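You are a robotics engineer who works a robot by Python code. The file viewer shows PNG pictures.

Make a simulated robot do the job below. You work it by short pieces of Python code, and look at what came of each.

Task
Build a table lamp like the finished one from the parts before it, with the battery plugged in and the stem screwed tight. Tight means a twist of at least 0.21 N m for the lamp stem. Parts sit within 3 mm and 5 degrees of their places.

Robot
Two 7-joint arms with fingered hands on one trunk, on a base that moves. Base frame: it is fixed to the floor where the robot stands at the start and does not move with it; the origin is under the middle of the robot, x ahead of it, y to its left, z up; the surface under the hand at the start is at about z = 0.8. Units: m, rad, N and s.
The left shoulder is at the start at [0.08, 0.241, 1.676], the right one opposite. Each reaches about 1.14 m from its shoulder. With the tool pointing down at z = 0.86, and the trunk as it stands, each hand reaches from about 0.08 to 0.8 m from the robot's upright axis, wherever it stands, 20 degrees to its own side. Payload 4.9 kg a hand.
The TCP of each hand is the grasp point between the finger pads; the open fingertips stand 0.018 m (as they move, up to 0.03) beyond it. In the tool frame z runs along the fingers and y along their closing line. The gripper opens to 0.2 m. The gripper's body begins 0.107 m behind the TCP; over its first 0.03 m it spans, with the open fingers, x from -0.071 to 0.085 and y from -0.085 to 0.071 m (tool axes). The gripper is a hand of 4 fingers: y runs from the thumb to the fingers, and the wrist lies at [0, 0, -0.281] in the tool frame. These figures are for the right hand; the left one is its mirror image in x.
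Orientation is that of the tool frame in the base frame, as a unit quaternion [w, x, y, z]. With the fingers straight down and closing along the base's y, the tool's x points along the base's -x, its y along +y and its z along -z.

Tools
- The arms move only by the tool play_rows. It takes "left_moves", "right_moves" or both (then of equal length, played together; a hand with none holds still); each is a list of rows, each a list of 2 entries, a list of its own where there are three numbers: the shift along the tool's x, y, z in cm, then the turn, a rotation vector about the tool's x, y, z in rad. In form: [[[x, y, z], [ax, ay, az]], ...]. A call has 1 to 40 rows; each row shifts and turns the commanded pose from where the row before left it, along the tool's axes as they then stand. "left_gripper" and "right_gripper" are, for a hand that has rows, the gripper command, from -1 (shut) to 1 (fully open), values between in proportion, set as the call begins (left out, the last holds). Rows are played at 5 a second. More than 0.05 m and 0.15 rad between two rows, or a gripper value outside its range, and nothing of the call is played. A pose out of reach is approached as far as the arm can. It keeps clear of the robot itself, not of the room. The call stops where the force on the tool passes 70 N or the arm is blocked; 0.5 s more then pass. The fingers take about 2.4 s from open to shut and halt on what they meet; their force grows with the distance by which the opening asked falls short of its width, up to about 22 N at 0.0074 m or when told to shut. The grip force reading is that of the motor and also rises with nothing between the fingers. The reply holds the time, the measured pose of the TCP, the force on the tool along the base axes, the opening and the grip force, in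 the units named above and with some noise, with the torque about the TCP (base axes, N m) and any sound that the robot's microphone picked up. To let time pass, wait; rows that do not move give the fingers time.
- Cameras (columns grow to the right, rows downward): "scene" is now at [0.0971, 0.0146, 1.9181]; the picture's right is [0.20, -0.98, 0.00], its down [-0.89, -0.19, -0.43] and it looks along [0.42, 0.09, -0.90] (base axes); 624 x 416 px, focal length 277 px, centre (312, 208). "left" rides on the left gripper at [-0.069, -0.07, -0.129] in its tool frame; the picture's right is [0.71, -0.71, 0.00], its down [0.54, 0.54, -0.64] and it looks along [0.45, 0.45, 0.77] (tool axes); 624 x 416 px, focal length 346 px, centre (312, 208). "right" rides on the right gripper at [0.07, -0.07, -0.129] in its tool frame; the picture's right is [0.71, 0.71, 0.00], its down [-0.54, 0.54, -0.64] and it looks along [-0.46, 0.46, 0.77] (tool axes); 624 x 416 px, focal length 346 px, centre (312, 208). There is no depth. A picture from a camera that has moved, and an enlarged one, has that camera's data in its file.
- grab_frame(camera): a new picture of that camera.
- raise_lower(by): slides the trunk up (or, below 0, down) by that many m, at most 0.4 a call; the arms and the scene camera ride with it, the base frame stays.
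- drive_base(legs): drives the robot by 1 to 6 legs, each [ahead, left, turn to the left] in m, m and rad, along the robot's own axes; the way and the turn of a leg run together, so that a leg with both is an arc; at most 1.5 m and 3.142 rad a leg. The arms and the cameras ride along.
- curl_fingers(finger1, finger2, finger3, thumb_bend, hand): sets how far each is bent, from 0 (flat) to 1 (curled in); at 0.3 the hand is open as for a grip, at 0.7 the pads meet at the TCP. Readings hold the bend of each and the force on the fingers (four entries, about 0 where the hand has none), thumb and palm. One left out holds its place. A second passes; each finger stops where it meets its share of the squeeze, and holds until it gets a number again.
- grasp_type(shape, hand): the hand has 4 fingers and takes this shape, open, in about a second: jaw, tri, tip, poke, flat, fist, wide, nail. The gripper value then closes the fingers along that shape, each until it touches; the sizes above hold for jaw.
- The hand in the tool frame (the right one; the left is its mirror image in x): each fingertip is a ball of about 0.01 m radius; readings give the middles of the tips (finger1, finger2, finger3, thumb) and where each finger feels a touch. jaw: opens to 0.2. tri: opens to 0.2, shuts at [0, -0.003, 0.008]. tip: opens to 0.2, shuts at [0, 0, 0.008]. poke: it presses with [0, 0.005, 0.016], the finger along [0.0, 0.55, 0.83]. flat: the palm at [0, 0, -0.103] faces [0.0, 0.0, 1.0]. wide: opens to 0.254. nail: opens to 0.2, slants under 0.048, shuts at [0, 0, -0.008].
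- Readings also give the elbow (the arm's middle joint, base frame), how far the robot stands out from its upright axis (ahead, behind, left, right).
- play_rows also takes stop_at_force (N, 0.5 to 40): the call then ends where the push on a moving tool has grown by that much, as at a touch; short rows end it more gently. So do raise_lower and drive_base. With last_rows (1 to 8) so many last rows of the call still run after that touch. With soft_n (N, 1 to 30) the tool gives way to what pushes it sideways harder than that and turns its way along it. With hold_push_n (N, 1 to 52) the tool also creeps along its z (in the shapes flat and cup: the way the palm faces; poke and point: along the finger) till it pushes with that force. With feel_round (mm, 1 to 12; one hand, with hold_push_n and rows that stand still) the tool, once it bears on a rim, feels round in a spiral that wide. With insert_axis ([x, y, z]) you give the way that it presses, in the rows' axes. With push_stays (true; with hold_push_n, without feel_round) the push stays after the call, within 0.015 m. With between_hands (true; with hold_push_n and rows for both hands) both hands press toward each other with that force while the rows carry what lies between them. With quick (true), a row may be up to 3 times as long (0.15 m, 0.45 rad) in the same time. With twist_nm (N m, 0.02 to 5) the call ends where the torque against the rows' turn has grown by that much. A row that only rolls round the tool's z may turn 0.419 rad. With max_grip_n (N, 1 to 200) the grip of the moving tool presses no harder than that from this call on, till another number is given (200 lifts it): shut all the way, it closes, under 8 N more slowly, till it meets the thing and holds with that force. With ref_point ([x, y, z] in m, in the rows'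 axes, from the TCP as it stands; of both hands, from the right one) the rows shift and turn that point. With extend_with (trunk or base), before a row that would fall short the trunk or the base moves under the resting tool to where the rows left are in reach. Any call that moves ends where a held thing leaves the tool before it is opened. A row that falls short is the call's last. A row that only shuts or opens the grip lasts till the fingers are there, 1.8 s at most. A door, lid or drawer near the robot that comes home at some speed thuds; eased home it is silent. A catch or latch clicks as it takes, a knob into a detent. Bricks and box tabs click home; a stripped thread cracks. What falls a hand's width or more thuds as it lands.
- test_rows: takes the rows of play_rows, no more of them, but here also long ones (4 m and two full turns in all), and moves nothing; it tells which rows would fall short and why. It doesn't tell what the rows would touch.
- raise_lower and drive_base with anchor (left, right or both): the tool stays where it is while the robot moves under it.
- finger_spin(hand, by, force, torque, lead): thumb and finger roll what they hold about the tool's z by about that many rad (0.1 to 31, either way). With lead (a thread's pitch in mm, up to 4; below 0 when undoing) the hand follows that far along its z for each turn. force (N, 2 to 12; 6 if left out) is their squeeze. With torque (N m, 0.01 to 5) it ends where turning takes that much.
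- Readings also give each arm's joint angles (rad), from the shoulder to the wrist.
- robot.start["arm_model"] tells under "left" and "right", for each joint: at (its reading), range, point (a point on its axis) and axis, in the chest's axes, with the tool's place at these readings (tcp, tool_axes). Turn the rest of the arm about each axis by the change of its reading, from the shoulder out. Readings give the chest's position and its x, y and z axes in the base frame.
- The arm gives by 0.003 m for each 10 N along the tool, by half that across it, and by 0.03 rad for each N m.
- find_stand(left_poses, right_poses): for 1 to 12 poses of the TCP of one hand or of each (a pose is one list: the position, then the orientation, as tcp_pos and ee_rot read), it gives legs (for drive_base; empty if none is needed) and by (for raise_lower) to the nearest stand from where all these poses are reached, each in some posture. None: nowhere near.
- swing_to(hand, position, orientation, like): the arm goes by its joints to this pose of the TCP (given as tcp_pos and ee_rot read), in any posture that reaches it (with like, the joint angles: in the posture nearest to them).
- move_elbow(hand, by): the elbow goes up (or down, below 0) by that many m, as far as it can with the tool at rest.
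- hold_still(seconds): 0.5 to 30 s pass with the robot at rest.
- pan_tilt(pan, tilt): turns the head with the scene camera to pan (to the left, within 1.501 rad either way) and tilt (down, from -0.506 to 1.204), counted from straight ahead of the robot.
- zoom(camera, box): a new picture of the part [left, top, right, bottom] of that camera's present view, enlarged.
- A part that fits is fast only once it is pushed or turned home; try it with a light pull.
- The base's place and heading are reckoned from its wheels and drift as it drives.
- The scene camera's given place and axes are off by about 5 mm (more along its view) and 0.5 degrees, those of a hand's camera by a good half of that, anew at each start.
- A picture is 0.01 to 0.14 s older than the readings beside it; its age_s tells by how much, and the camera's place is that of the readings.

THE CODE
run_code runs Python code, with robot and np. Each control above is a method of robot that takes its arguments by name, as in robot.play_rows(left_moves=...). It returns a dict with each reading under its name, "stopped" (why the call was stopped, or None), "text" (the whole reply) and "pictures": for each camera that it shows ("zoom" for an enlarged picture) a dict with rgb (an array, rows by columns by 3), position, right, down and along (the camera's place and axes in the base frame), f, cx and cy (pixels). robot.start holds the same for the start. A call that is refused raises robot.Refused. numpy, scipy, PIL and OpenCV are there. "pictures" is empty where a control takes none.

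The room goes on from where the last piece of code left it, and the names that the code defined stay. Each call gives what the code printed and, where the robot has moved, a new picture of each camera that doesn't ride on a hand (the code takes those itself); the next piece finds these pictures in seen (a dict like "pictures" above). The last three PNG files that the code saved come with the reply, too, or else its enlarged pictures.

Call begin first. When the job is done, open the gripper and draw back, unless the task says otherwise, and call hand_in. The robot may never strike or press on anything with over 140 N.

Request:
begin()

```text
The code runs in /workdir/runs/start0.
time_s: 0.0
left_tcp_pos: [0.4563, 0.3717, 1.081]
left_ee_rot: [-0.001, 0.0, 1.0, -0.001]
left_contact_force: [-0.7, -0.8, -0.7]
left_ft_torque: [0.02, 0.0, -0.02]
left_opening: 0.2
left_gripper_force: 0.1
left_shape: jaw
left_bend: [0.3, 0.3, 0.3, 0.3]
left_finger forces: [0.0, 0.0, 0.0, 0.1, 0.0, 0.0]
left_fingertips: [[-0.1103, 0.0003, 0.0078], [0.0004, 0.1101, 0.0081], [0.1104, 0.0001, 0.0078], [-0.0009, -0.1096, 0.0073]]
left_joint angles: [0.25, -0.087, 0.08, 2.094, 0.009, -2.005, 1.244]
left_elbow: [0.0799, 0.2463, 1.2277]
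right_tcp_pos: [0.5858, -0.0204, 1.0829]
right_ee_rot: [-0.001, 0.001, 1.0, 0.0]
right_contact_force: [-0.6, 0.2, -0.7]
right_ft_torque: [-0.02, -0.03, 0.0]
right_opening: 0.2
right_gripper_force: 0.0
right_shape: jaw
right_bend: [0.3, 0.3, 0.3, 0.3]
right_finger forces: [0.0, 0.0, 0.0, 0.0, 0.0, 0.1]
right_fingertips: [[0.1085, -0.0011, 0.0077], [-0.0008, 0.1095, 0.0074], [-0.1089, -0.0004, 0.0084], [0.0001, -0.1096, 0.0083]]
right_joint angles: [-0.225, 0.253, -0.227, 1.698, 0.059, -1.943, -1.105]
right_elbow: [0.226, -0.1952, 1.2514]
trunk travel left (down, up): [-0.694, 0.146]
robot x, y, heading: [0.0014, -0.001, 0.003]
stands out: [0.707, 0.3, 0.492, 0.333]
chest position: [0.0048, 0.0028, 1.6756]
chest axes: [[1.0, 0.0, -0.0029], [0.0, 1.0, -0.0009], [0.0029, 0.0009, 1.0]]
head pan, tilt: [0.206, 1.126]
at 0 s; pictures: scene
```

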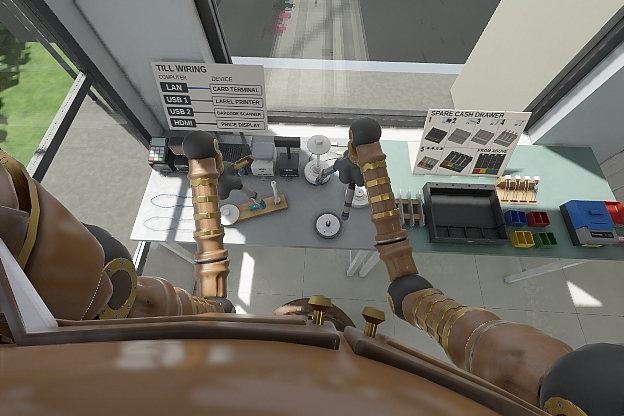

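```python
from PIL import Image
import json
print(robot.start.keys())
print(robot.start['arm_model'])
def save(p,name):
    Image.fromarray(p['rgb']).save(name)
z=robot.zoom(camera='scene',box=[200,120,400,253])
print(z['text'])
save(z['pictures']['zoom'],'z.png')
l=robot.grab_frame(camera='left'); save(l['pictures']['left'],'l.png')
r=robot.grab_frame(camera='right'); save(r['pictures']['right'],'r.png')
print({k:v for k,v in r['pictures']['right'].items() if k!='rgb'})
```

```text
dict_keys(['stopped', 'text', 'time_s', 'left_tcp_pos', 'left_ee_rot', 'left_contact_force', 'left_ft_torque', 'left_opening', 'left_gripper_force', 'left_shape', 'left_bend', 'left_finger forces', 'left_fingertips', 'left_joint angles', 'left_elbow', 'right_tcp_pos', 'right_ee_rot', 'right_contact_force', 'right_ft_torque', 'right_opening', 'right_gripper_force', 'right_shape', 'right_bend', 'right_finger forces', 'right_fingertips', 'right_joint angles', 'right_elbow', 'trunk travel left (down, up)', 'robot x, y, heading', 'stands out', 'chest position', 'chest axes', 'head pan, tilt', 'pictures', 'arm_model'])
{'left': {'at': [0.24923, -0.08744, 0.08098, 2.09387, 0.00838, -2.00503, 1.24442], 'range': [[-1.8675, 1.8675], [-1.15192, 2.16421], [-2.56563, 2.56563], [0.03491, 2.56563], [-2.86234, 2.86234], [-2.00713, 2.00713], [-3.00197, 3.00197]], 'point': [[0.0748, 0.2394, 0.1109], [0.0751, 0.2395, 0.0006], [0.0641, 0.2367, -0.1331], [0.0776, 0.2436, -0.4485], [0.2074, 0.2879, -0.4298], [0.448, 0.3694, -0.3105], [0.4484, 0.3695, -0.3805]], 'axis': [[-0.0029, -0.0009, 1.0], [0.2466, -0.9691, -0.0001], [0.0817, 0.0207, 0.9964], [0.3239, -0.9461, -0.0069], [-0.8573, -0.2904, -0.4251], [0.3205, -0.9472, 0.0007], [-0.0049, -0.0009, 1.0]], 'slides': [False, False, False, False, False, False, False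], 'tcp': [0.4494, 0.3697, -0.5912], 'tool_axes': [[-1.0, 0.0, -0.0049], [0.0, 1.0, 0.0009], [0.0049, 0.0009, -1.0]]}, 'right': {'at': [-0.22445, 0.25342, -0.22654, 1.69786, 0.05952, -1.94273, -1.10514], 'range': [[-1.8675, 1.8675], [-1.15192, 2.16421], [-2.56563, 2.56563], [0.03491, 2.56563], [-2.86234, 2.86234], [-2.00713, 2.00713], [-3.00197, 3.00197]], 'point': [[0.0748, -0.2425, 0.1105], [0.0751, -0.2424, 0.0002], [0.1083, -0.2348, -0.1296], [0.2216, -0.1993, -0.4222], [0.3461, -0.1395, -0.412], [0.5792, -0.0222, -0.3088], [0.5796, -0.0221, -0.3788]], 'axis': [[0.0029, 0.0009, -1.0], [0.2226, -0.9749, -0.0002], [0.2472, 0.0567, -0.9673], [0.4287, -0.9017, 0.0568], [0.8306, 0.4181, 0.3678], [0.4491, -0.8935, 0.0015], [0.0049, 0.0008, -1.0]], 'slides': [False, False, False, False, False, False, False], 'tcp': [0.5806, -0.0219, -0.5895], 'tool_axes': [[-1.0, 0.0, -0.0049], [0.0, 1.0, 0.0008], [0.0049, 0.0008, -1.0]]}}
3.12 times; it has an f, cx and cy of its own
{'position': array([ 0.5177, -0.0899,  1.2109]), 'right': array([-0.707 ,  0.7072, -0.0014]), 'down': array([0.541 , 0.5421, 0.643 ]), 'along': array([ 0.4555,  0.4539, -0.7658]), 'f': 346.4, 'cx': 312.0, 'cy': 208.0, 'age_s': 0.092}
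at 0 s; pictures: z.png, l.png, r.png
```

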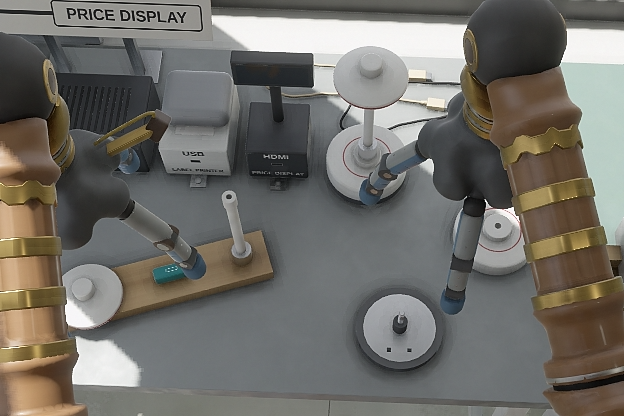

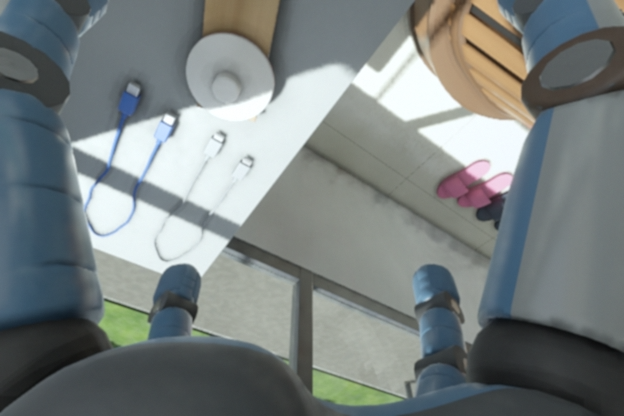

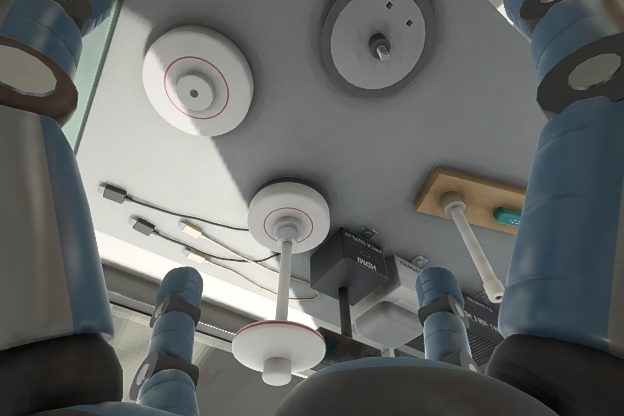

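```python
z=robot.zoom(camera='scene',box=[295,195,365,245]); save(z['pictures']['zoom'],'z1.png')
z=robot.zoom(camera='scene',box=[215,175,299,231]); save(z['pictures']['zoom'],'z2.png')
z=robot.zoom(camera='scene',box=[280,128,370,190]); save(z['pictures']['zoom'],'z3.png')
```

```text
at 0 s; pictures: z1.png, z2.png, z3.png
```

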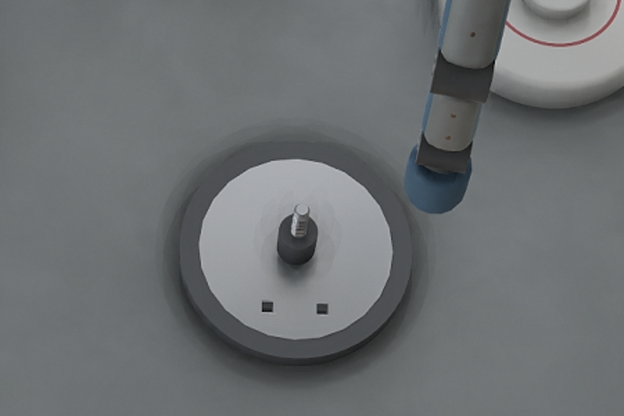

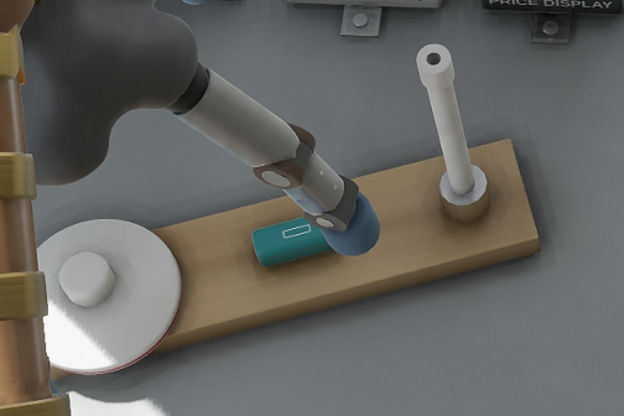

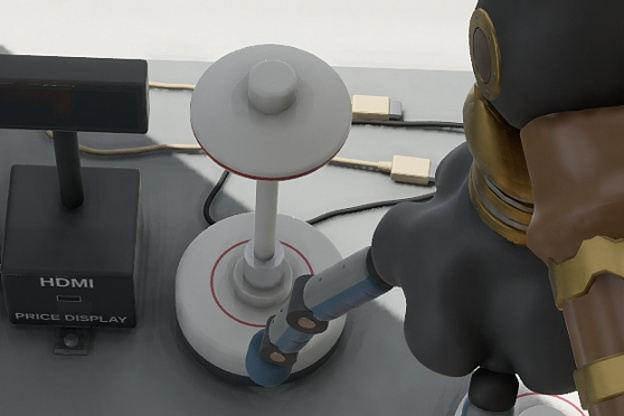

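```python
z=robot.zoom(camera='right',box=[300,0,460,106]); save(z['pictures']['zoom'],'z1.png')
z=robot.zoom(camera='right',box=[110,15,300,142]); save(z['pictures']['zoom'],'z2.png')
z=robot.zoom(camera='right',box=[130,170,460,390]); save(z['pictures']['zoom'],'z3.png')
```

```text
at 0 s; pictures: z1.png, z2.png, z3.png
```

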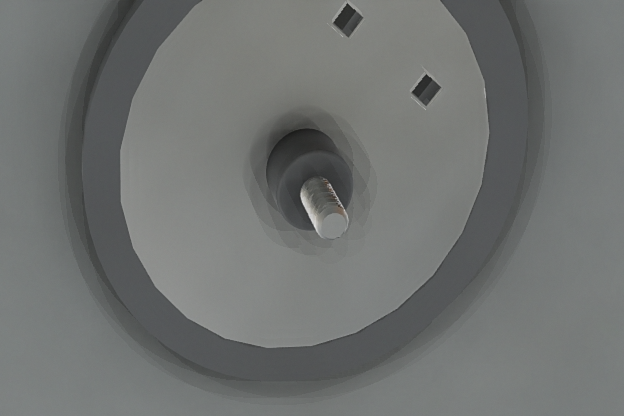

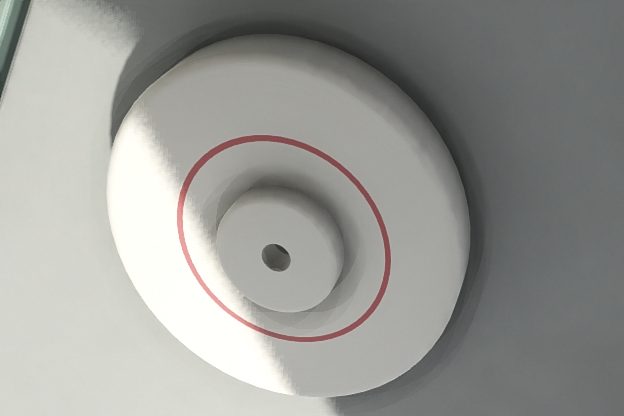

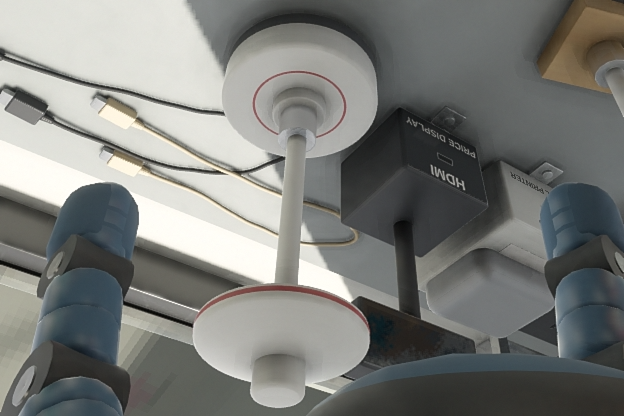

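```python
from scipy.spatial.transform import Rotation as Rot
import cv2
np.set_printoptions(precision=4,suppress=True)
def q2R(q): return Rot.from_quat([q[1],q[2],q[3],q[0]]).as_matrix()
def R2q(R):
    x,y,z,w=Rot.from_matrix(R).as_quat(); return [float(w),float(x),float(y),float(z)]
def ray(p,u,v):
    d=np.array(p['along'])+(u-p['cx'])/p['f']*np.array(p['right'])+(v-p['cy'])/p['f']*np.array(p['down'])
    return np.array(p['position']),d/np.linalg.norm(d)
def onz(p,u,v,z):
    o,d=ray(p,u,v); return o+d*(z-o[2])/d[2]
def proj(p,P):
    d=np.array(P)-np.array(p['position']); a=d@np.array(p['along'])
    return np.stack([p['cx']+p['f']*(d@np.array(p['right']))/a,p['cy']+p['f']*(d@np.array(p['down']))/a],-1)
def tri(obs):
    A=np.zeros((3,3));b=np.zeros(3);rs=[]
    for p,u,v in obs:
        o,d=ray(p,u,v);M=np.eye(3)-np.outer(d,d);A+=M;b+=M@o;rs.append((o,M))
    X=np.linalg.solve(A,b)
    return X,[round(float(np.linalg.norm(M@(X-o))),4) for o,M in rs]
S={'last':robot.start}
def upd(r):
    if 'left_tcp_pos' in r: S['last']=r
    return r
def pose(h):
    r=S['last']; return np.array(r[h+'_tcp_pos']),q2R(r[h+'_ee_rot'])
def Rdown(yaw):
    return Rot.from_euler('z',yaw).as_matrix()@np.diag([-1.,1,-1])
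def mkrows(p0,R0,p1,R1,step=0.04,astep=0.13,n=None):
    rv=Rot.from_matrix(R0.T@R1).as_rotvec()
    if n is None: n=max(1,int(np.ceil(np.linalg.norm(p1-p0)/step)),int(np.ceil(np.linalg.norm(rv)/astep)))
    rows=[];R=R0.copy();dR=Rot.from_rotvec(rv/n).as_matrix()
    for i in range(n):
        rows.append([(R.T@(p1-p0)/n*100).tolist(),(rv/n).tolist()]);R=R@dR
    return rows
Z=[[0,0,0],[0,0,0]]
def brief(r,h):
    print(h,'t',r.get('time_s'),'pos',r[h+'_tcp_pos'],'q',r[h+'_ee_rot'],'F',r[h+'_contact_force'],'T',r[h+'_ft_torque'],'open',r[h+'_opening'],'grip',r[h+'_gripper_force'],'stopped',r['stopped'])
def move(h,p1=None,R1=None,step=0.04,astep=0.13,grip=None,pad=0,quiet=False,**kw):
    p0,R0=pose(h)
    p1=p0 if p1 is None else np.array(p1,float); R1=R0 if R1 is None else R1
    rows=mkrows(p0,R0,p1,R1,step,astep)+[Z]*pad
    while rows:
        a={h+'_moves':rows[:40]}; rows=rows[40:]
        if grip is not None: a[h+'_gripper']=grip
        r=upd(robot.play_rows(**a,**kw))
        if r['stopped']: break
    if not quiet: brief(r,h)
    return r
def grab(c):
    return robot.grab_frame(camera=c)['pictures'][c]
def zoom(c,box):
    return robot.zoom(camera=c,box=[float(b) for b in box])['pictures']['zoom']
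sc=robot.start['pictures']['scene']; rc=r['pictures']['right']; lc=l['pictures']['left']
def z2s(box,u,v): return box[0]+u*(box[2]-box[0])/624, box[1]+v*(box[3]-box[1])/416
print('stud top',tri([(sc,*z2s([295,195,365,245],302,210)),(rc,*z2s([300,0,460,106],333,225))]))
for n,(u,v) in dict(base=(328,226),cover=(360,195),lamp=(318,172),stem=(277,201),batt=(256,208),shade=(227,215)).items():
    print(n,onz(sc,u,v,0.82))
print('stem top',tri([(sc,*z2s([215,175,299,231],434,59)),(rc,497,297)]))
print('cover hole',tri([(sc,*z2s([200,120,400,253],498,226)),(rc,194,93)]))
print('lamp knob',tri([(sc,*z2s([200,120,400,253],370,62)),(rc,277,376)]))
```

```text
stud top (array([0.5429, 0.0349, 0.862 ]), [0.0026, 0.0026])
base [0.5358 0.0365 0.82  ]
cover [ 0.7122 -0.0771  0.82  ]
lamp [0.7929 0.1313 0.82  ]
stem [0.6067 0.2799 0.82  ]
batt [0.5545 0.3613 0.82  ]
shade [0.4964 0.4747 0.82  ]
stem top (array([0.6002, 0.2729, 0.9872]), [0.0018, 0.0018])
cover hole (array([ 0.7363, -0.0756,  0.7993]), [0.0012, 0.0012])
lamp knob (array([0.7905, 0.1332, 1.054 ]), [0.0, 0.0])
at 0 s; pictures: none, as the robot has not moved
```

```python
r=move('left',[0.40,0.38,1.07],Rdown(np.radians(-135)))
print(r['left_joint angles'])
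L1=grab('left'); save(L1,'l.png')
print({k:v for k,v in L1.items() if k!='rgb'})
u,v=proj(L1,[0.555,0.36,0.83]); print(u,v)
L1z=zoom('left',[u-52,v-35,u+52,v+35]); save(L1z,'z1.png')
```

```text
left t 5.1 pos [0.397, 0.3786, 1.0705] q [0.0, 0.924, 0.381, 0.001] F [0.0, 0.4, -0.1] T [0.0, -0.01, -0.02] open 0.2 grip 0.1 stopped None
[0.052, -0.225, 0.3, 2.183, 0.072, -1.963, -1.107]
{'position': array([0.2971, 0.3782, 1.1993]), 'right': array([0.0038, 1.    , 0.0009]), 'down': array([ 0.7648, -0.0035,  0.6442]), 'along': array([ 0.6442, -0.0018, -0.7648]), 'f': 346.4, 'cx': 312.0, 'cy': 208.0, 'age_s': 0.1}
298.4468044119494 176.6523431509656
at 5 s; pictures: scene, l.png, z1.png
```

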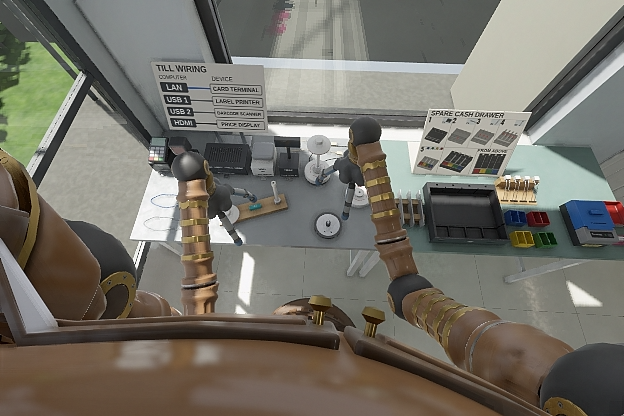

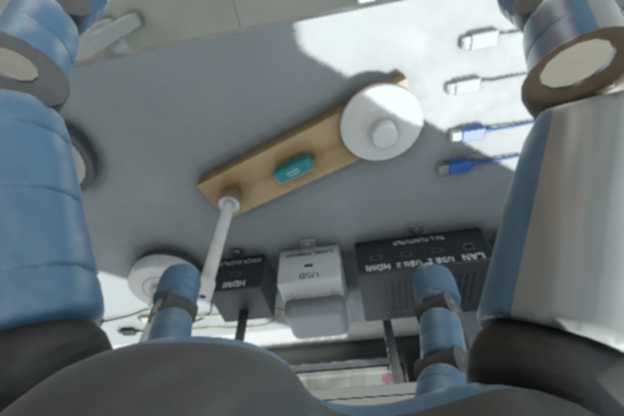

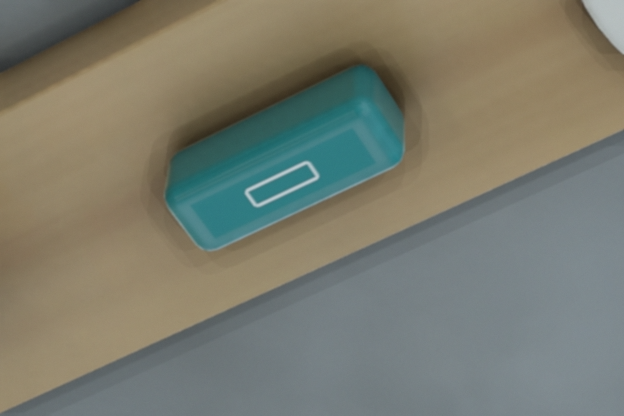

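```python
L1s=zoom('left',[110,170,320,310]); save(L1s,'z1.png')
L1h=zoom('left',[310,70,460,170]); save(L1h,'z2.png')
Sb=zoom('scene',[212,175,302,235]); save(Sb,'z3.png')
for i in range(4):
    r=upd(robot.hold_still(seconds=0.5)); print(r['left_tcp_pos'],r['left_ee_rot'],r['right_tcp_pos'],r['right_ee_rot'],r['chest position'],r['robot x, y, heading'])
```

```text
[0.3972, 0.3787, 1.0703] [0.0, 0.924, 0.381, 0.0] [0.5863, -0.0206, 1.0831] [-0.001, 0.001, 1.0, 0.0] [0.0044, 0.0029, 1.6756] [0.0014, -0.001, 0.003]
[0.3972, 0.3787, 1.0704] [0.0, 0.924, 0.381, 0.0] [0.5862, -0.0206, 1.0832] [-0.001, 0.001, 1.0, 0.0] [0.0043, 0.0028, 1.6756] [0.0014, -0.001, 0.003]
[0.3972, 0.3787, 1.0704] [0.0, 0.924, 0.381, 0.0] [0.5862, -0.0206, 1.0832] [-0.001, 0.001, 1.0, 0.0] [0.0043, 0.0028, 1.6756] [0.0014, -0.001, 0.003]
[0.3971, 0.3787, 1.0704] [0.0, 0.924, 0.381, 0.0] [0.5862, -0.0206, 1.0832] [-0.001, 0.001, 1.0, 0.0] [0.0043, 0.0028, 1.6756] [0.0014, -0.001, 0.003]
at 7 s; pictures: scene, z1.png, z2.png, z3.png
```

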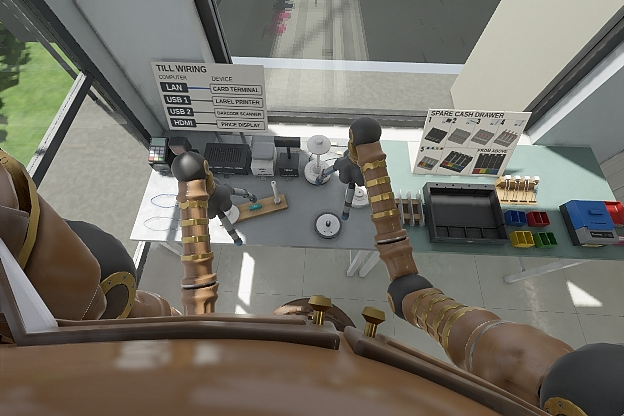

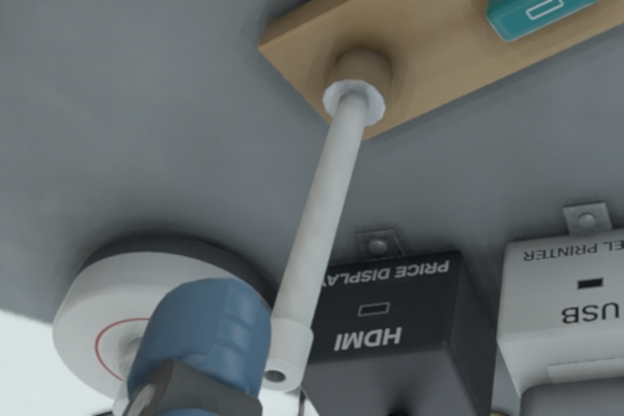

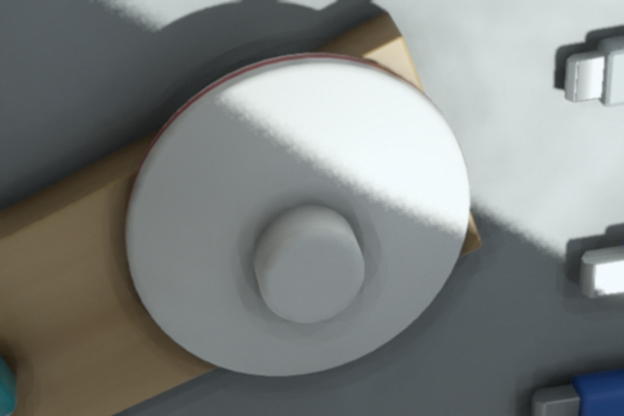

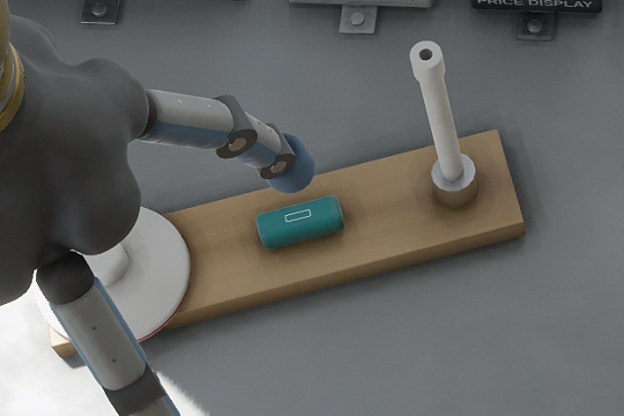

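```python
def Raz(h,az): return Rdown(np.radians(az-(45 if h=='right' else 135)))
def viewpose(h,T,az,z,ang=27):
    d=(z+0.129-T[2])*np.tan(np.radians(ang))-0.099
    a=np.radians(az); return np.array([T[0]-d*np.cos(a),T[1]-d*np.sin(a),z]),Raz(h,az)
V={}
def snap(name,h,P,half=52):
    r=upd(robot.hold_still(seconds=0.5))
    p=grab(h); u,v=proj(p,P)
    hh=half*2/3
    u=min(max(u,half),624-half); v=min(max(v,hh),416-hh)
    z=zoom(h,[u-half,v-hh,u+half,v+hh])
    V[name]=dict(full=p,z=z,h=h,tcp=pose(h))
    return z
def sheet(ps,name,cols=2):
    ims=[p['rgb'] if isinstance(p,dict) else p for p in ps]
    while len(ims)%cols: ims.append(np.zeros_like(ims[0]))
    Image.fromarray(np.vstack([np.hstack(ims[i:i+cols]) for i in range(0,len(ims),cols)])).save(name)
B=np.array([0.54,0.035,0.83])
zs=[]
for az in [45,-35,-115]:
    p,R=viewpose('right',B,az,1.0)
    r=move('right',p,R); print(p, r['right_joint angles'])
    zs.append(snap('rb%d'%az,'right',B,110))
sheet(zs+[V['rb-35']['full']],'a.png')
```

```text
right t 8.8 pos [0.5023, -0.0048, 1.0015] q [-0.001, 0.001, 1.0, 0.0] F [-1.2, 0.5, -0.1] T [0.01, 0.0, 0.01] open 0.2 grip 0.0 stopped None
[ 0.5023 -0.0027  1.    ] [-0.26, 0.068, -0.265, 1.728, 0.017, -1.792, -1.044]
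right t 11.9 pos [0.4953, 0.0657, 0.9996] q [0.002, 0.642, 0.766, 0.003] F [-0.9, 0.0, 0.1] T [-0.03, -0.01, 0.0] open 0.2 grip 0.1 stopped None
[0.4963 0.0656 1.    ] [-0.417, 0.133, -0.25, 1.648, 0.03, -1.768, 0.496]
right t 15.2 pos [0.5624, 0.0844, 1.0007] q [0.003, 0.985, 0.174, -0.002] F [0.2, 0.1, -1.3] T [0.04, -0.02, -0.01] open 0.2 grip 0.1 stopped None
[0.5625 0.0833 1.    ] [-0.529, 0.286, -0.086, 1.442, 0.019, -1.73, 1.834]
at 16 s; pictures: scene, a.png
```

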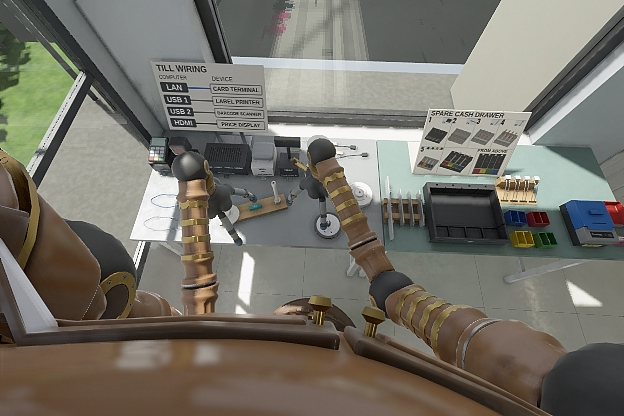

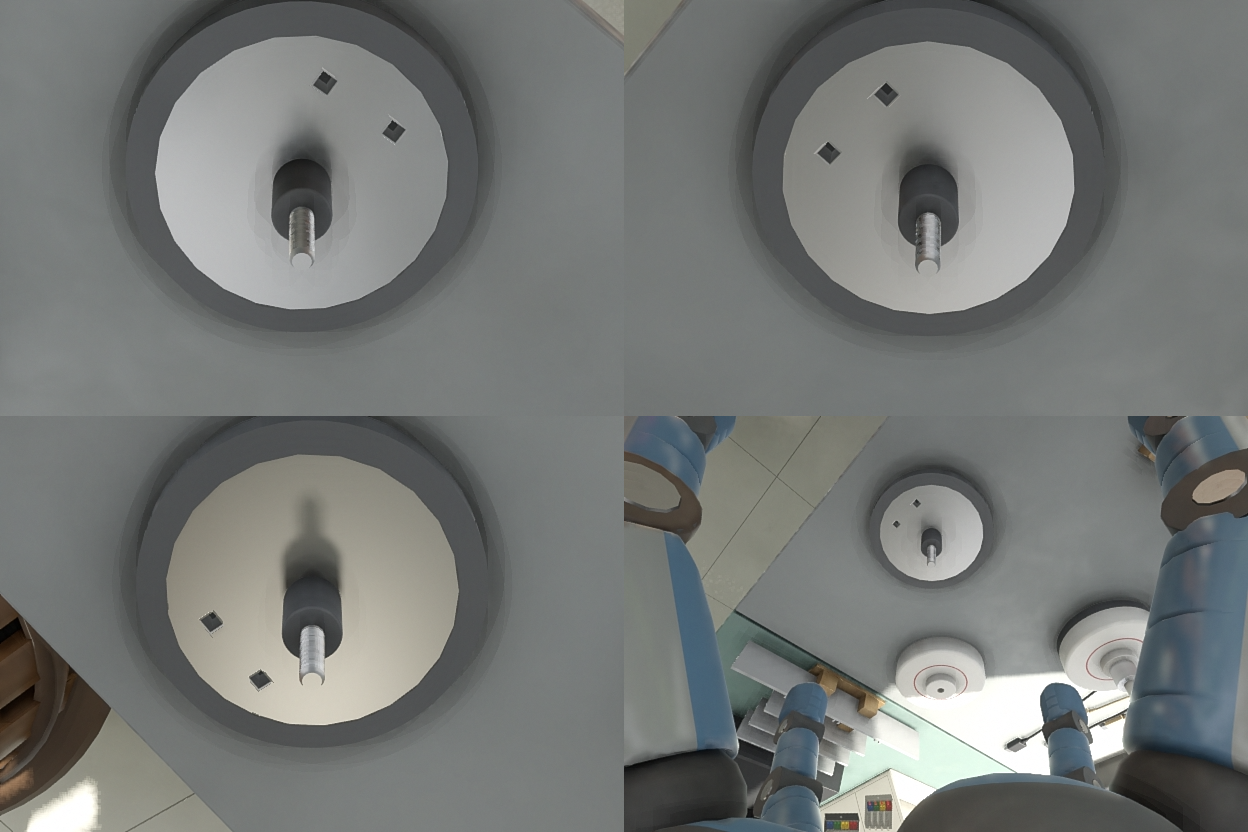

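```python
a,b,c=[V[k]['z'] for k in ['rb45','rb-35','rb-115']]
print('stud',tri([(a,302,260),(b,304,266),(c,312,263)]))
print('sock+y',tri([(a,394,131),(b,262,93),(c,211,205)]))
print('sock-y',tri([(a,325,81),(b,204,152),(c,261,263)]))
C=np.array([0.725,-0.076,0.83])
zs=[]
r=move('right',[0.60,-0.03,1.10],Raz('right',-60))
for az,z in [(-60,1.09),(20,1.0),(90,1.0)]:
    p,R=viewpose('right',C,az,z,ang=33)
    r=move('right',p,R); print(p, r['right_joint angles'])
    zs.append(snap('rc%d'%az,'right',C,110))
sheet(zs+[V['rc90']['full']],'a.png')
```

```text
stud (array([0.5406, 0.0328, 0.8643]), [0.0016, 0.0012, 0.0017])
sock+y (array([0.5052, 0.0411, 0.8124]), [0.0017, 0.0013, 0.0018])
sock-y (array([0.5102, 0.0127, 0.812 ]), [0.0015, 0.0012, 0.0016])
right t 17.6 pos [0.5993, -0.0275, 1.0994] q [-0.002, 0.792, 0.61, 0.004] F [0.0, 0.1, -0.9] T [-0.02, 0.0, 0.01] open 0.2 grip 0.2 stopped None
right t 18.7 pos [0.6491, 0.0546, 1.0891] q [0.004, 0.794, 0.608, -0.005] F [-0.1, 1.4, -0.9] T [-0.01, -0.02, 0.0] open 0.2 grip 0.0 stopped None
[0.6482 0.057  1.09  ] [-0.367, 0.454, -0.168, 1.421, 0.066, -1.873, 0.801]
right t 21.8 pos [0.6363, -0.1109, 1.0012] q [0.001, 0.216, 0.977, 0.001] F [-1.2, -0.5, -0.2] T [-0.03, -0.03, 0.0] open 0.2 grip 0.0 stopped None
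[ 0.6356 -0.1086  1.    ] [0.035, 0.269, -0.339, 1.482, 0.091, -1.73, -0.829]
right t 25.3 pos [0.723, -0.171, 0.9983] q [0.002, -0.381, 0.925, 0.0] F [0.8, 0.2, 0.0] T [-0.01, -0.01, -0.03] open 0.2 grip 0.1 stopped None
[ 0.725  -0.1712  1.    ] [0.208, 0.475, -0.501, 1.215, 0.222, -1.63, -2.093]
at 26 s; pictures: scene, a.png
```

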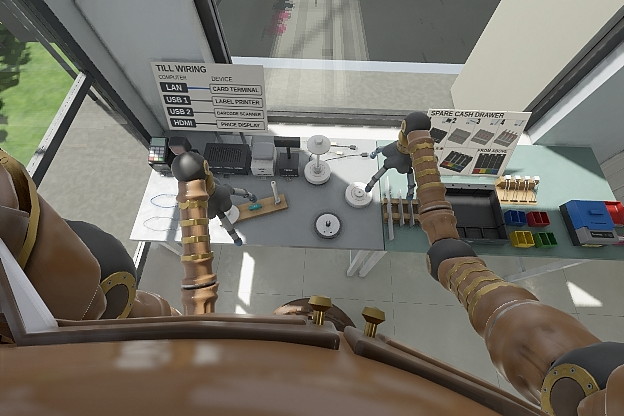

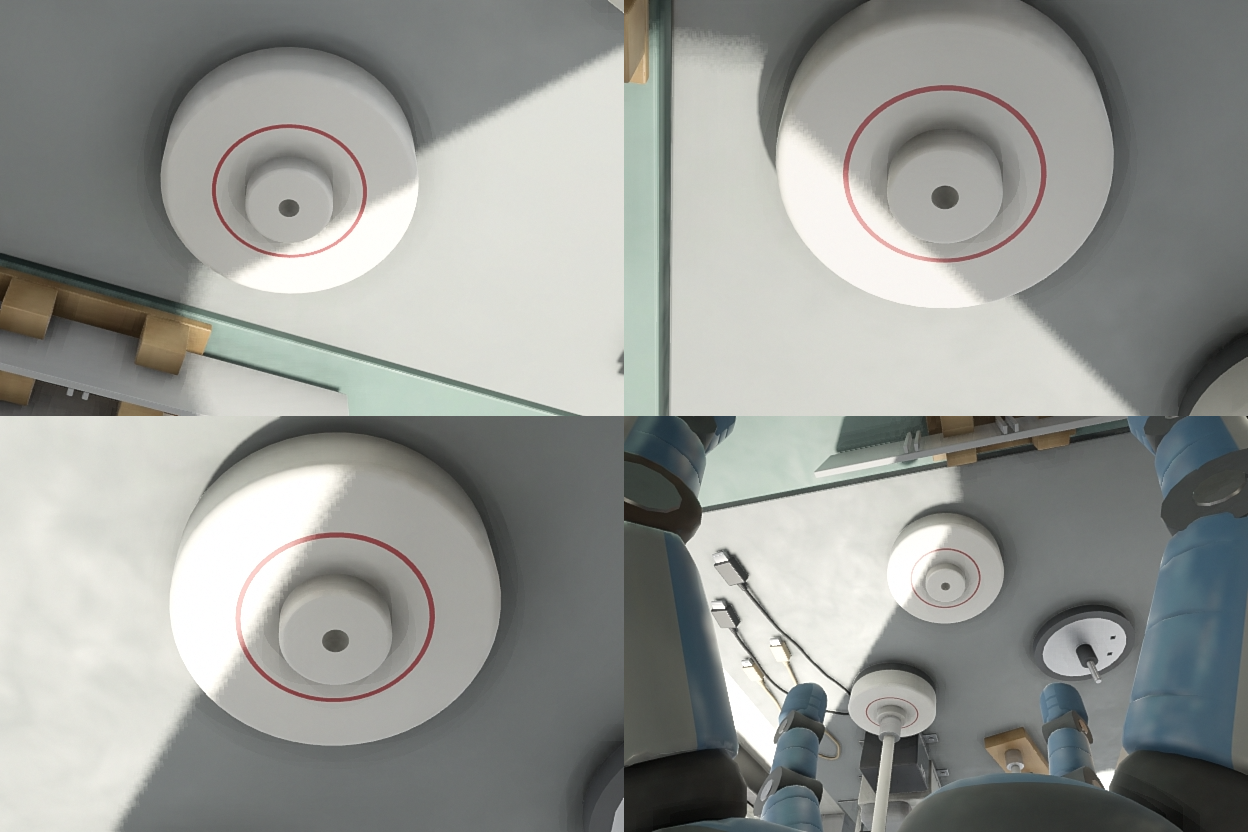

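```python
a,b,c=[V[k]['z'] for k in ['rc-60','rc20','rc90']]
print('cover hole',tri([(a,289,208),(b,321,197),(c,335,224.5)]))
V['rlamp90']=dict(z=zoom('right',[170,235,440,415]),h='right',tcp=pose('right'))
r=move('right',[0.58,-0.32,1.08],Raz('right',45))
r=move('left',[0.44,0.16,1.07],Raz('left',0))
zs=[]
for az in [0,80,160,-80]:
    p,R=viewpose('left',B,az,1.0)
    if az==-80: r=move('left',[0.5,0.035,1.0],Raz('left',40))
    r=move('left',p,R); print(p, r['left_joint angles'])
    zs.append(snap('lb%d'%az,'left',B,110))
sheet(zs,'a.png'); save(V['rlamp90']['z'],'b.png')
```

```text
cover hole (array([ 0.7149, -0.0761,  0.8388]), [0.0018, 0.0006, 0.0022])
right t 27.8 pos [0.5817, -0.3228, 1.0817] q [-0.002, 0.0, 1.0, 0.001] F [-0.2, -0.7, 0.0] T [-0.01, -0.01, 0.01] open 0.2 grip 0.1 stopped None
left t 30.0 pos [0.4424, 0.1639, 1.0678] q [-0.001, 0.924, 0.383, 0.0] F [0.7, 0.6, -0.4] T [0.0, 0.0, 0.0] open 0.2 grip 0.1 stopped None
left t 31.4 pos [0.486, 0.0363, 1.0008] q [-0.002, 0.924, 0.383, 0.0] F [-0.3, 0.2, -0.5] T [0.01, -0.01, 0.01] open 0.2 grip 0.1 stopped None
[0.4867 0.035  1.    ] [-0.257, -0.002, -0.216, 1.805, -0.003, -1.803, -0.314]
left t 35.3 pos [0.5277, -0.0204, 1.0005] q [-0.001, 0.461, 0.887, -0.002] F [0.4, 0.1, 0.4] T [0.01, 0.01, -0.01] open 0.2 grip 0.1 stopped None
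[ 0.5307 -0.0175  1.    ] [-0.354, 0.14, -0.195, 1.641, 0.031, -1.775, 1.168]
left t 38.3 pos [0.5925, 0.0163, 1.0011] q [0.001, -0.219, 0.976, -0.001] F [-0.3, 0.2, 0.2] T [-0.02, -0.03, 0.03] open 0.2 grip 0.0 stopped None
[0.5901 0.0168 1.    ] [-0.4, 0.225, -0.017, 1.529, 0.003, -1.749, 2.428]
left t 42.6 pos [0.4999, 0.035, 1.0006] q [0.0, 0.736, 0.677, 0.0] F [-0.5, -0.1, 0.0] T [-0.03, 0.0, -0.02] open 0.2 grip 0.0 stopped None
left t 46.5 pos [0.5303, 0.0872, 1.0001] q [0.002, 0.953, -0.304, -0.001] F [0.2, 0.4, 0.2] T [-0.05, -0.02, 0.01] open 0.2 grip 0.0 stopped None
[0.5307 0.0875 1.    ] [-0.171, 0.044, -0.162, 1.752, 0.009, -1.794, -1.852]
at 47 s; pictures: scene, a.png, b.png
```

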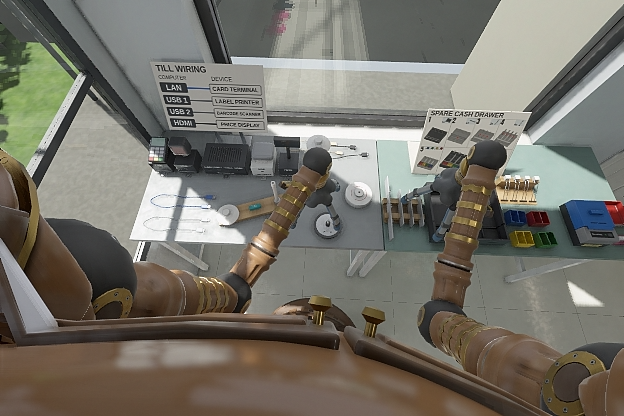

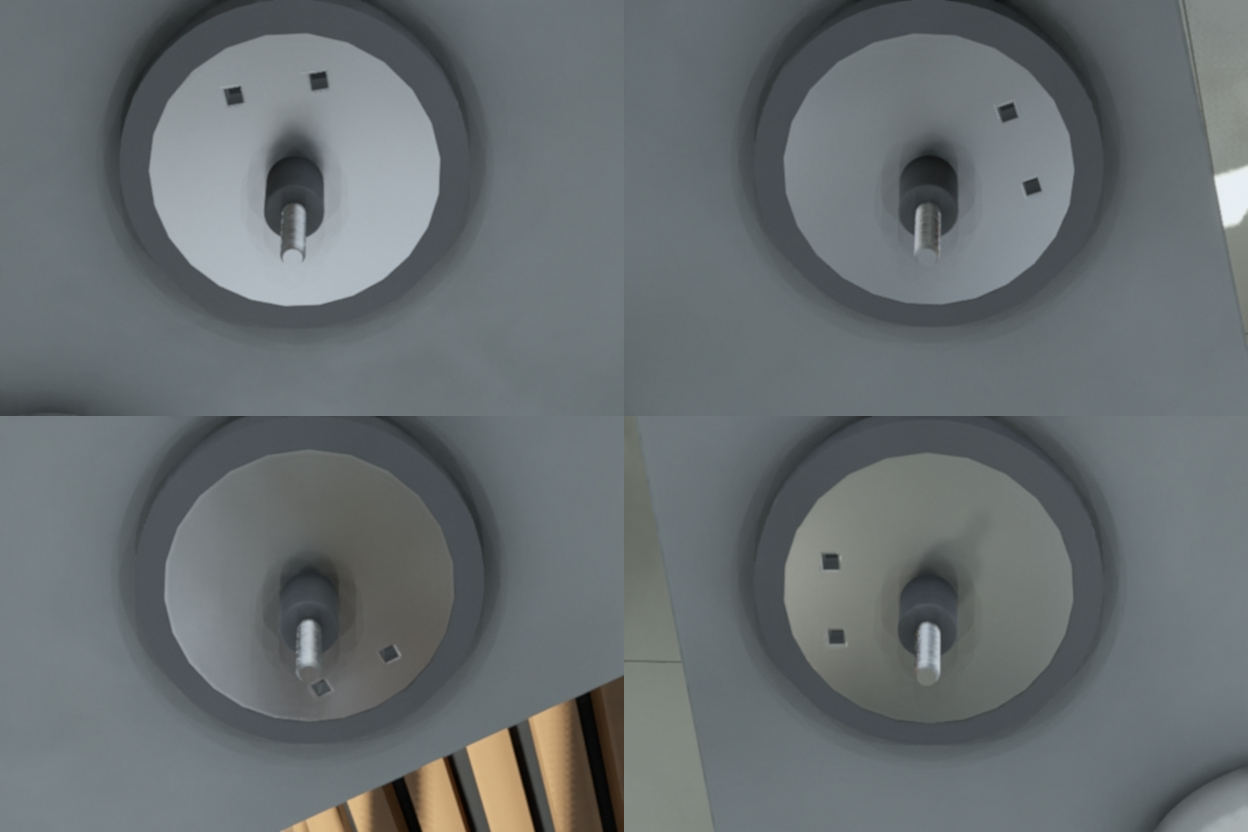

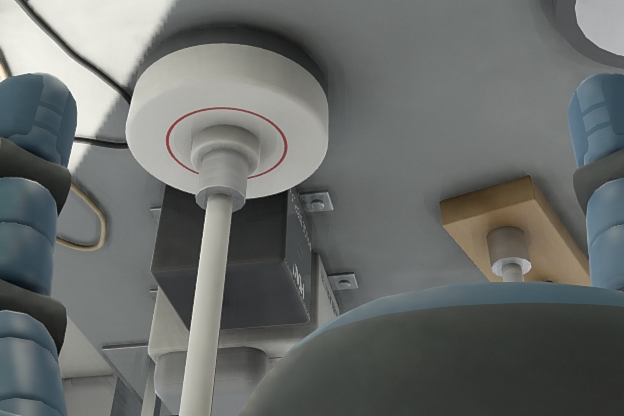

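```python
BT=np.array([0.555,0.355,0.83])
r=move('left',[0.50,0.10,1.08],Raz('left',-60))
zs=[]
for az in [-70,10,90,170]:
    p,R=viewpose('left',BT,az,1.05)
    r=move('left',p,R); print(p, r['left_joint angles'])
    zs.append(snap('lt%d'%az,'left',BT,52))
    V['ls%d'%az]=dict(z=None,h='left',tcp=pose('left'),full=V['lt%d'%az]['full'])
sheet(zs,'a.png'); sheet([V['lt%d'%az]['full'] for az in [-70,10,90,170]],'b.png')
```

```text
left t 48.0 pos [0.5003, 0.1012, 1.081] q [0.0, 0.992, -0.127, 0.004] F [-0.1, 0.4, 0.1] T [0.01, 0.03, 0.01] open 0.2 grip 0.0 stopped None
left t 51.0 pos [0.5302, 0.4254, 1.0505] q [0.002, 0.976, -0.219, -0.001] F [-0.3, -0.3, -0.4] T [0.01, 0.03, 0.0] open 0.2 grip 0.1 stopped None
[0.528  0.4291 1.05  ] [0.202, 0.091, 0.204, 1.82, -0.017, -1.909, -2.424]
left t 54.1 pos [0.4763, 0.3425, 1.0479] q [-0.004, 0.886, 0.463, 0.002] F [-0.3, 0.3, 0.0] T [0.02, 0.01, -0.01] open 0.2 grip 0.0 stopped None
[0.4774 0.3413 1.05  ] [0.113, -0.086, 0.126, 2.009, 0.003, -1.92, -0.845]
left t 57.4 pos [0.5543, 0.2767, 1.0513] q [0.0, 0.38, 0.925, 0.0] F [-0.4, -0.1, 0.5] T [0.01, -0.01, -0.01] open 0.2 grip 0.1 stopped None
[0.555  0.2762 1.05  ] [0.042, 0.061, 0.037, 1.857, 0.0, -1.915, 0.712]
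left t 60.6 pos [0.6349, 0.3412, 1.0516] q [-0.002, -0.298, 0.955, -0.004] F [0.0, 0.5, 0.7] T [-0.01, 0.04, -0.01] open 0.2 grip 0.1 stopped None
[0.6326 0.3413 1.05  ] [0.017, 0.258, 0.204, 1.613, -0.045, -1.864, 1.946]
at 61 s; pictures: scene, a.png, b.png
```

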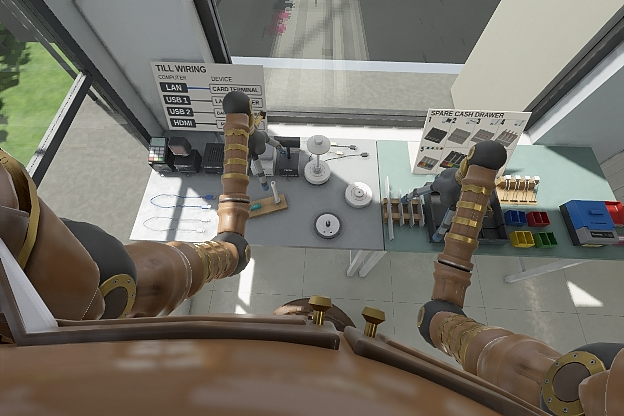

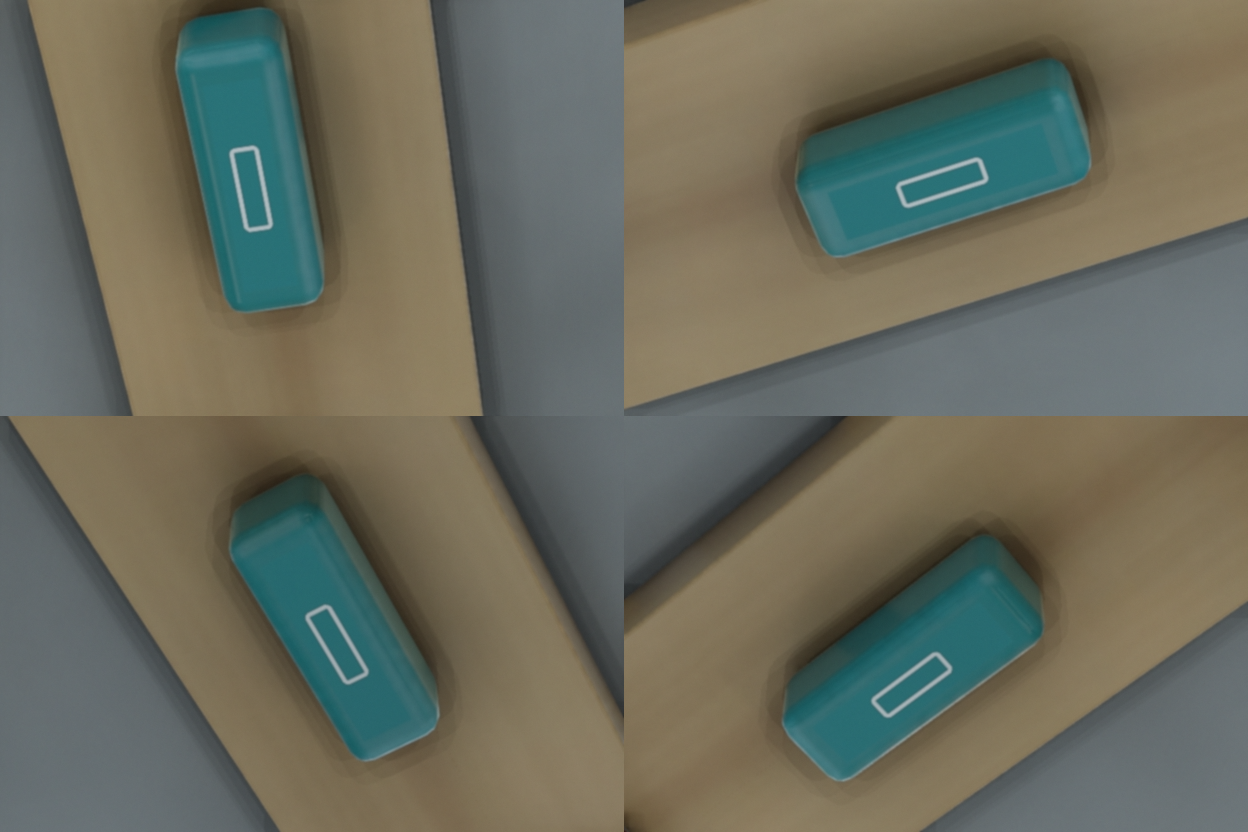

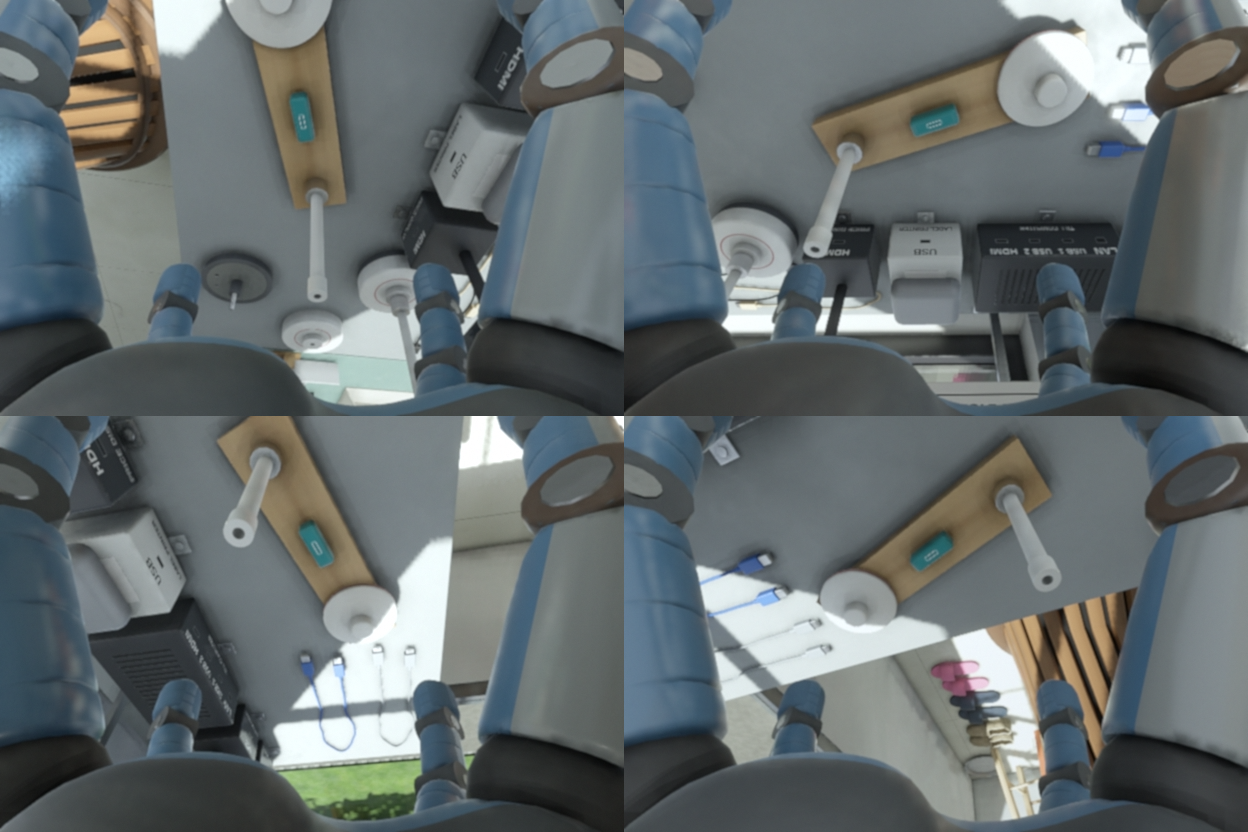

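```python
from scipy.optimize import least_squares
def cor(p,x):
    M=np.array([p['right'],p['down'],p['along']]).T
    U,_,Vt=np.linalg.svd(M); M=U@Vt
    M2=M@Rot.from_rotvec(x[3:6]).as_matrix()
    q=dict(p); q['position']=np.array(p['position'])+M@x[:3]; q['right'],q['down'],q['along']=M2.T
    return q
def z_(k): return V[k]['z']
def f_(k): return V[k]['full']
OBS=[]
def add(cam,p,**pts):
    for n,uv in pts.items(): OBS.append((cam,p,n,np.array(uv,float)))
add('left',z_('lb0'),stud=(292,256),sm=(234,95),sp=(318,80))
add('left',z_('lb80'),stud=(302,256),sm=(383,112),sp=(408,186))
add('left',z_('lb160'),stud=(308,258),sm=(389,237),sp=(320,272))
add('left',z_('lb-80'),stud=(303,260),sm=(212,221),sp=(207,146))
add('left',z_('lt-70'),bp=(244,148),bm=(258,230))
add('left',z_('lt10'),bp=(359,170),bm=(278,195))
add('left',z_('lt90'),bp=(356,264),bm=(319,193))
add('left',z_('lt170'),bp=(256,293),bm=(320,245))
add('left',L1z,bp=(314,169),bm=(251,199))
add('left',f_('lt-70'),stem=(317,296)); add('left',f_('lt10'),stem=(190,248)); add('left',f_('lt90'),stem=(237,117)); add('left',f_('lt170'),stem=(423,163)); add('left',L1s,stem=(274,376))
add('right',z_('rb45'),stud=(302,260),sp=(394,131),sm=(325,81))
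add('right',z_('rb-35'),stud=(304,266),sp=(262,93),sm=(204,152))
add('right',z_('rb-115'),stud=(312,263),sp=(211,205),sm=(261,263))
add('right',z_('rc-60'),cov=(289,208)); add('right',z_('rc20'),cov=(321,197)); add('right',z_('rc90'),cov=(335,224.5))
add('right',rc,stud=z2s([300,0,460,106],333,225),sm=z2s([300,0,460,106],347,20),sp=z2s([300,0,460,106],426,90),cov=z2s([110,15,300,142],276,257))
def BA(OBS,verbose=True):
    names=sorted({o[2] for o in OBS})
    X0=[tri([(p,*uv) for c,p,n,uv in OBS if n==m])[0] for m in names]
    def res(x):
        out=[]
        for c,p,n,uv in OBS:
            q=cor(p,x[:6] if c=='left' else x[6:12]); P=x[12+3*names.index(n):][:3]
            dist=(P-q['position'])@q['along']
            out+=list((proj(q,P)-uv-0.5)/q['f']*dist/0.0004)
        out+=list(x[:3]/0.003)+list(x[3:6]/0.005)+list(x[6:9]/0.003)+list(x[9:12]/0.005)
        return np.array(out)
    s=least_squares(res,np.r_[np.zeros(12),np.ravel(X0)],x_scale=0.001)
    PT={n:s.x[12+3*i:][:3] for i,n in enumerate(names)}
    if verbose:
        print('left',s.x[:6],'right',s.x[6:12]); print(PT)
        rr=s.fun[:-12].reshape(-1,2)*0.4
        print('rms mm',np.sqrt((rr**2).mean()),'max',np.abs(rr).max())
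        cov=np.linalg.inv(s.jac.T@s.jac); print('sd',np.sqrt(np.diag(cov)))
    return {'left':s.x[:6],'right':s.x[6:12]},PT
CAL,PT=BA(OBS)
d=PT['sp']-PT['sm']; print('sock dist',np.linalg.norm(d),np.degrees(np.arctan2(d[1],d[0])))
d=PT['bp']-PT['bm']; print('label',np.linalg.norm(d),np.degrees(np.arctan2(d[1],d[0])))
```

```text
left [ 0.0031 -0.0001  0.0016 -0.0015  0.0022 -0.0106] right [ 0.0014 -0.0005 -0.0006 -0.002   0.0007 -0.0039]
{'bm': array([0.55  , 0.3509, 0.8366]), 'bp': array([0.5425, 0.3645, 0.8366]), 'cov': array([ 0.7145, -0.0752,  0.8393]), 'sm': array([0.5104, 0.0135, 0.813 ]), 'sp': array([0.5052, 0.0413, 0.8132]), 'stem': array([0.5961, 0.2702, 0.9865]), 'stud': array([0.5403, 0.0334, 0.8647])}
rms mm 0.5930368801666055 max 1.582502785150563
sd [0.0005 0.0015 0.0018 0.0024 0.0017 0.002  0.0008 0.0017 0.0019 0.0029
 0.0023 0.0016 0.0002 0.0002 0.0024 0.0002 0.0002 0.0024 0.0003 0.0003
 0.0023 0.0002 0.0002 0.0024 0.0002 0.0002 0.0024 0.0004 0.0004 0.0022
 0.0002 0.0002 0.0023]
sock dist 0.028302729074630172 100.46311596715178
label 0.015529895601965812 118.62462582632365
at 61 s; pictures: none, as the robot has not moved
```

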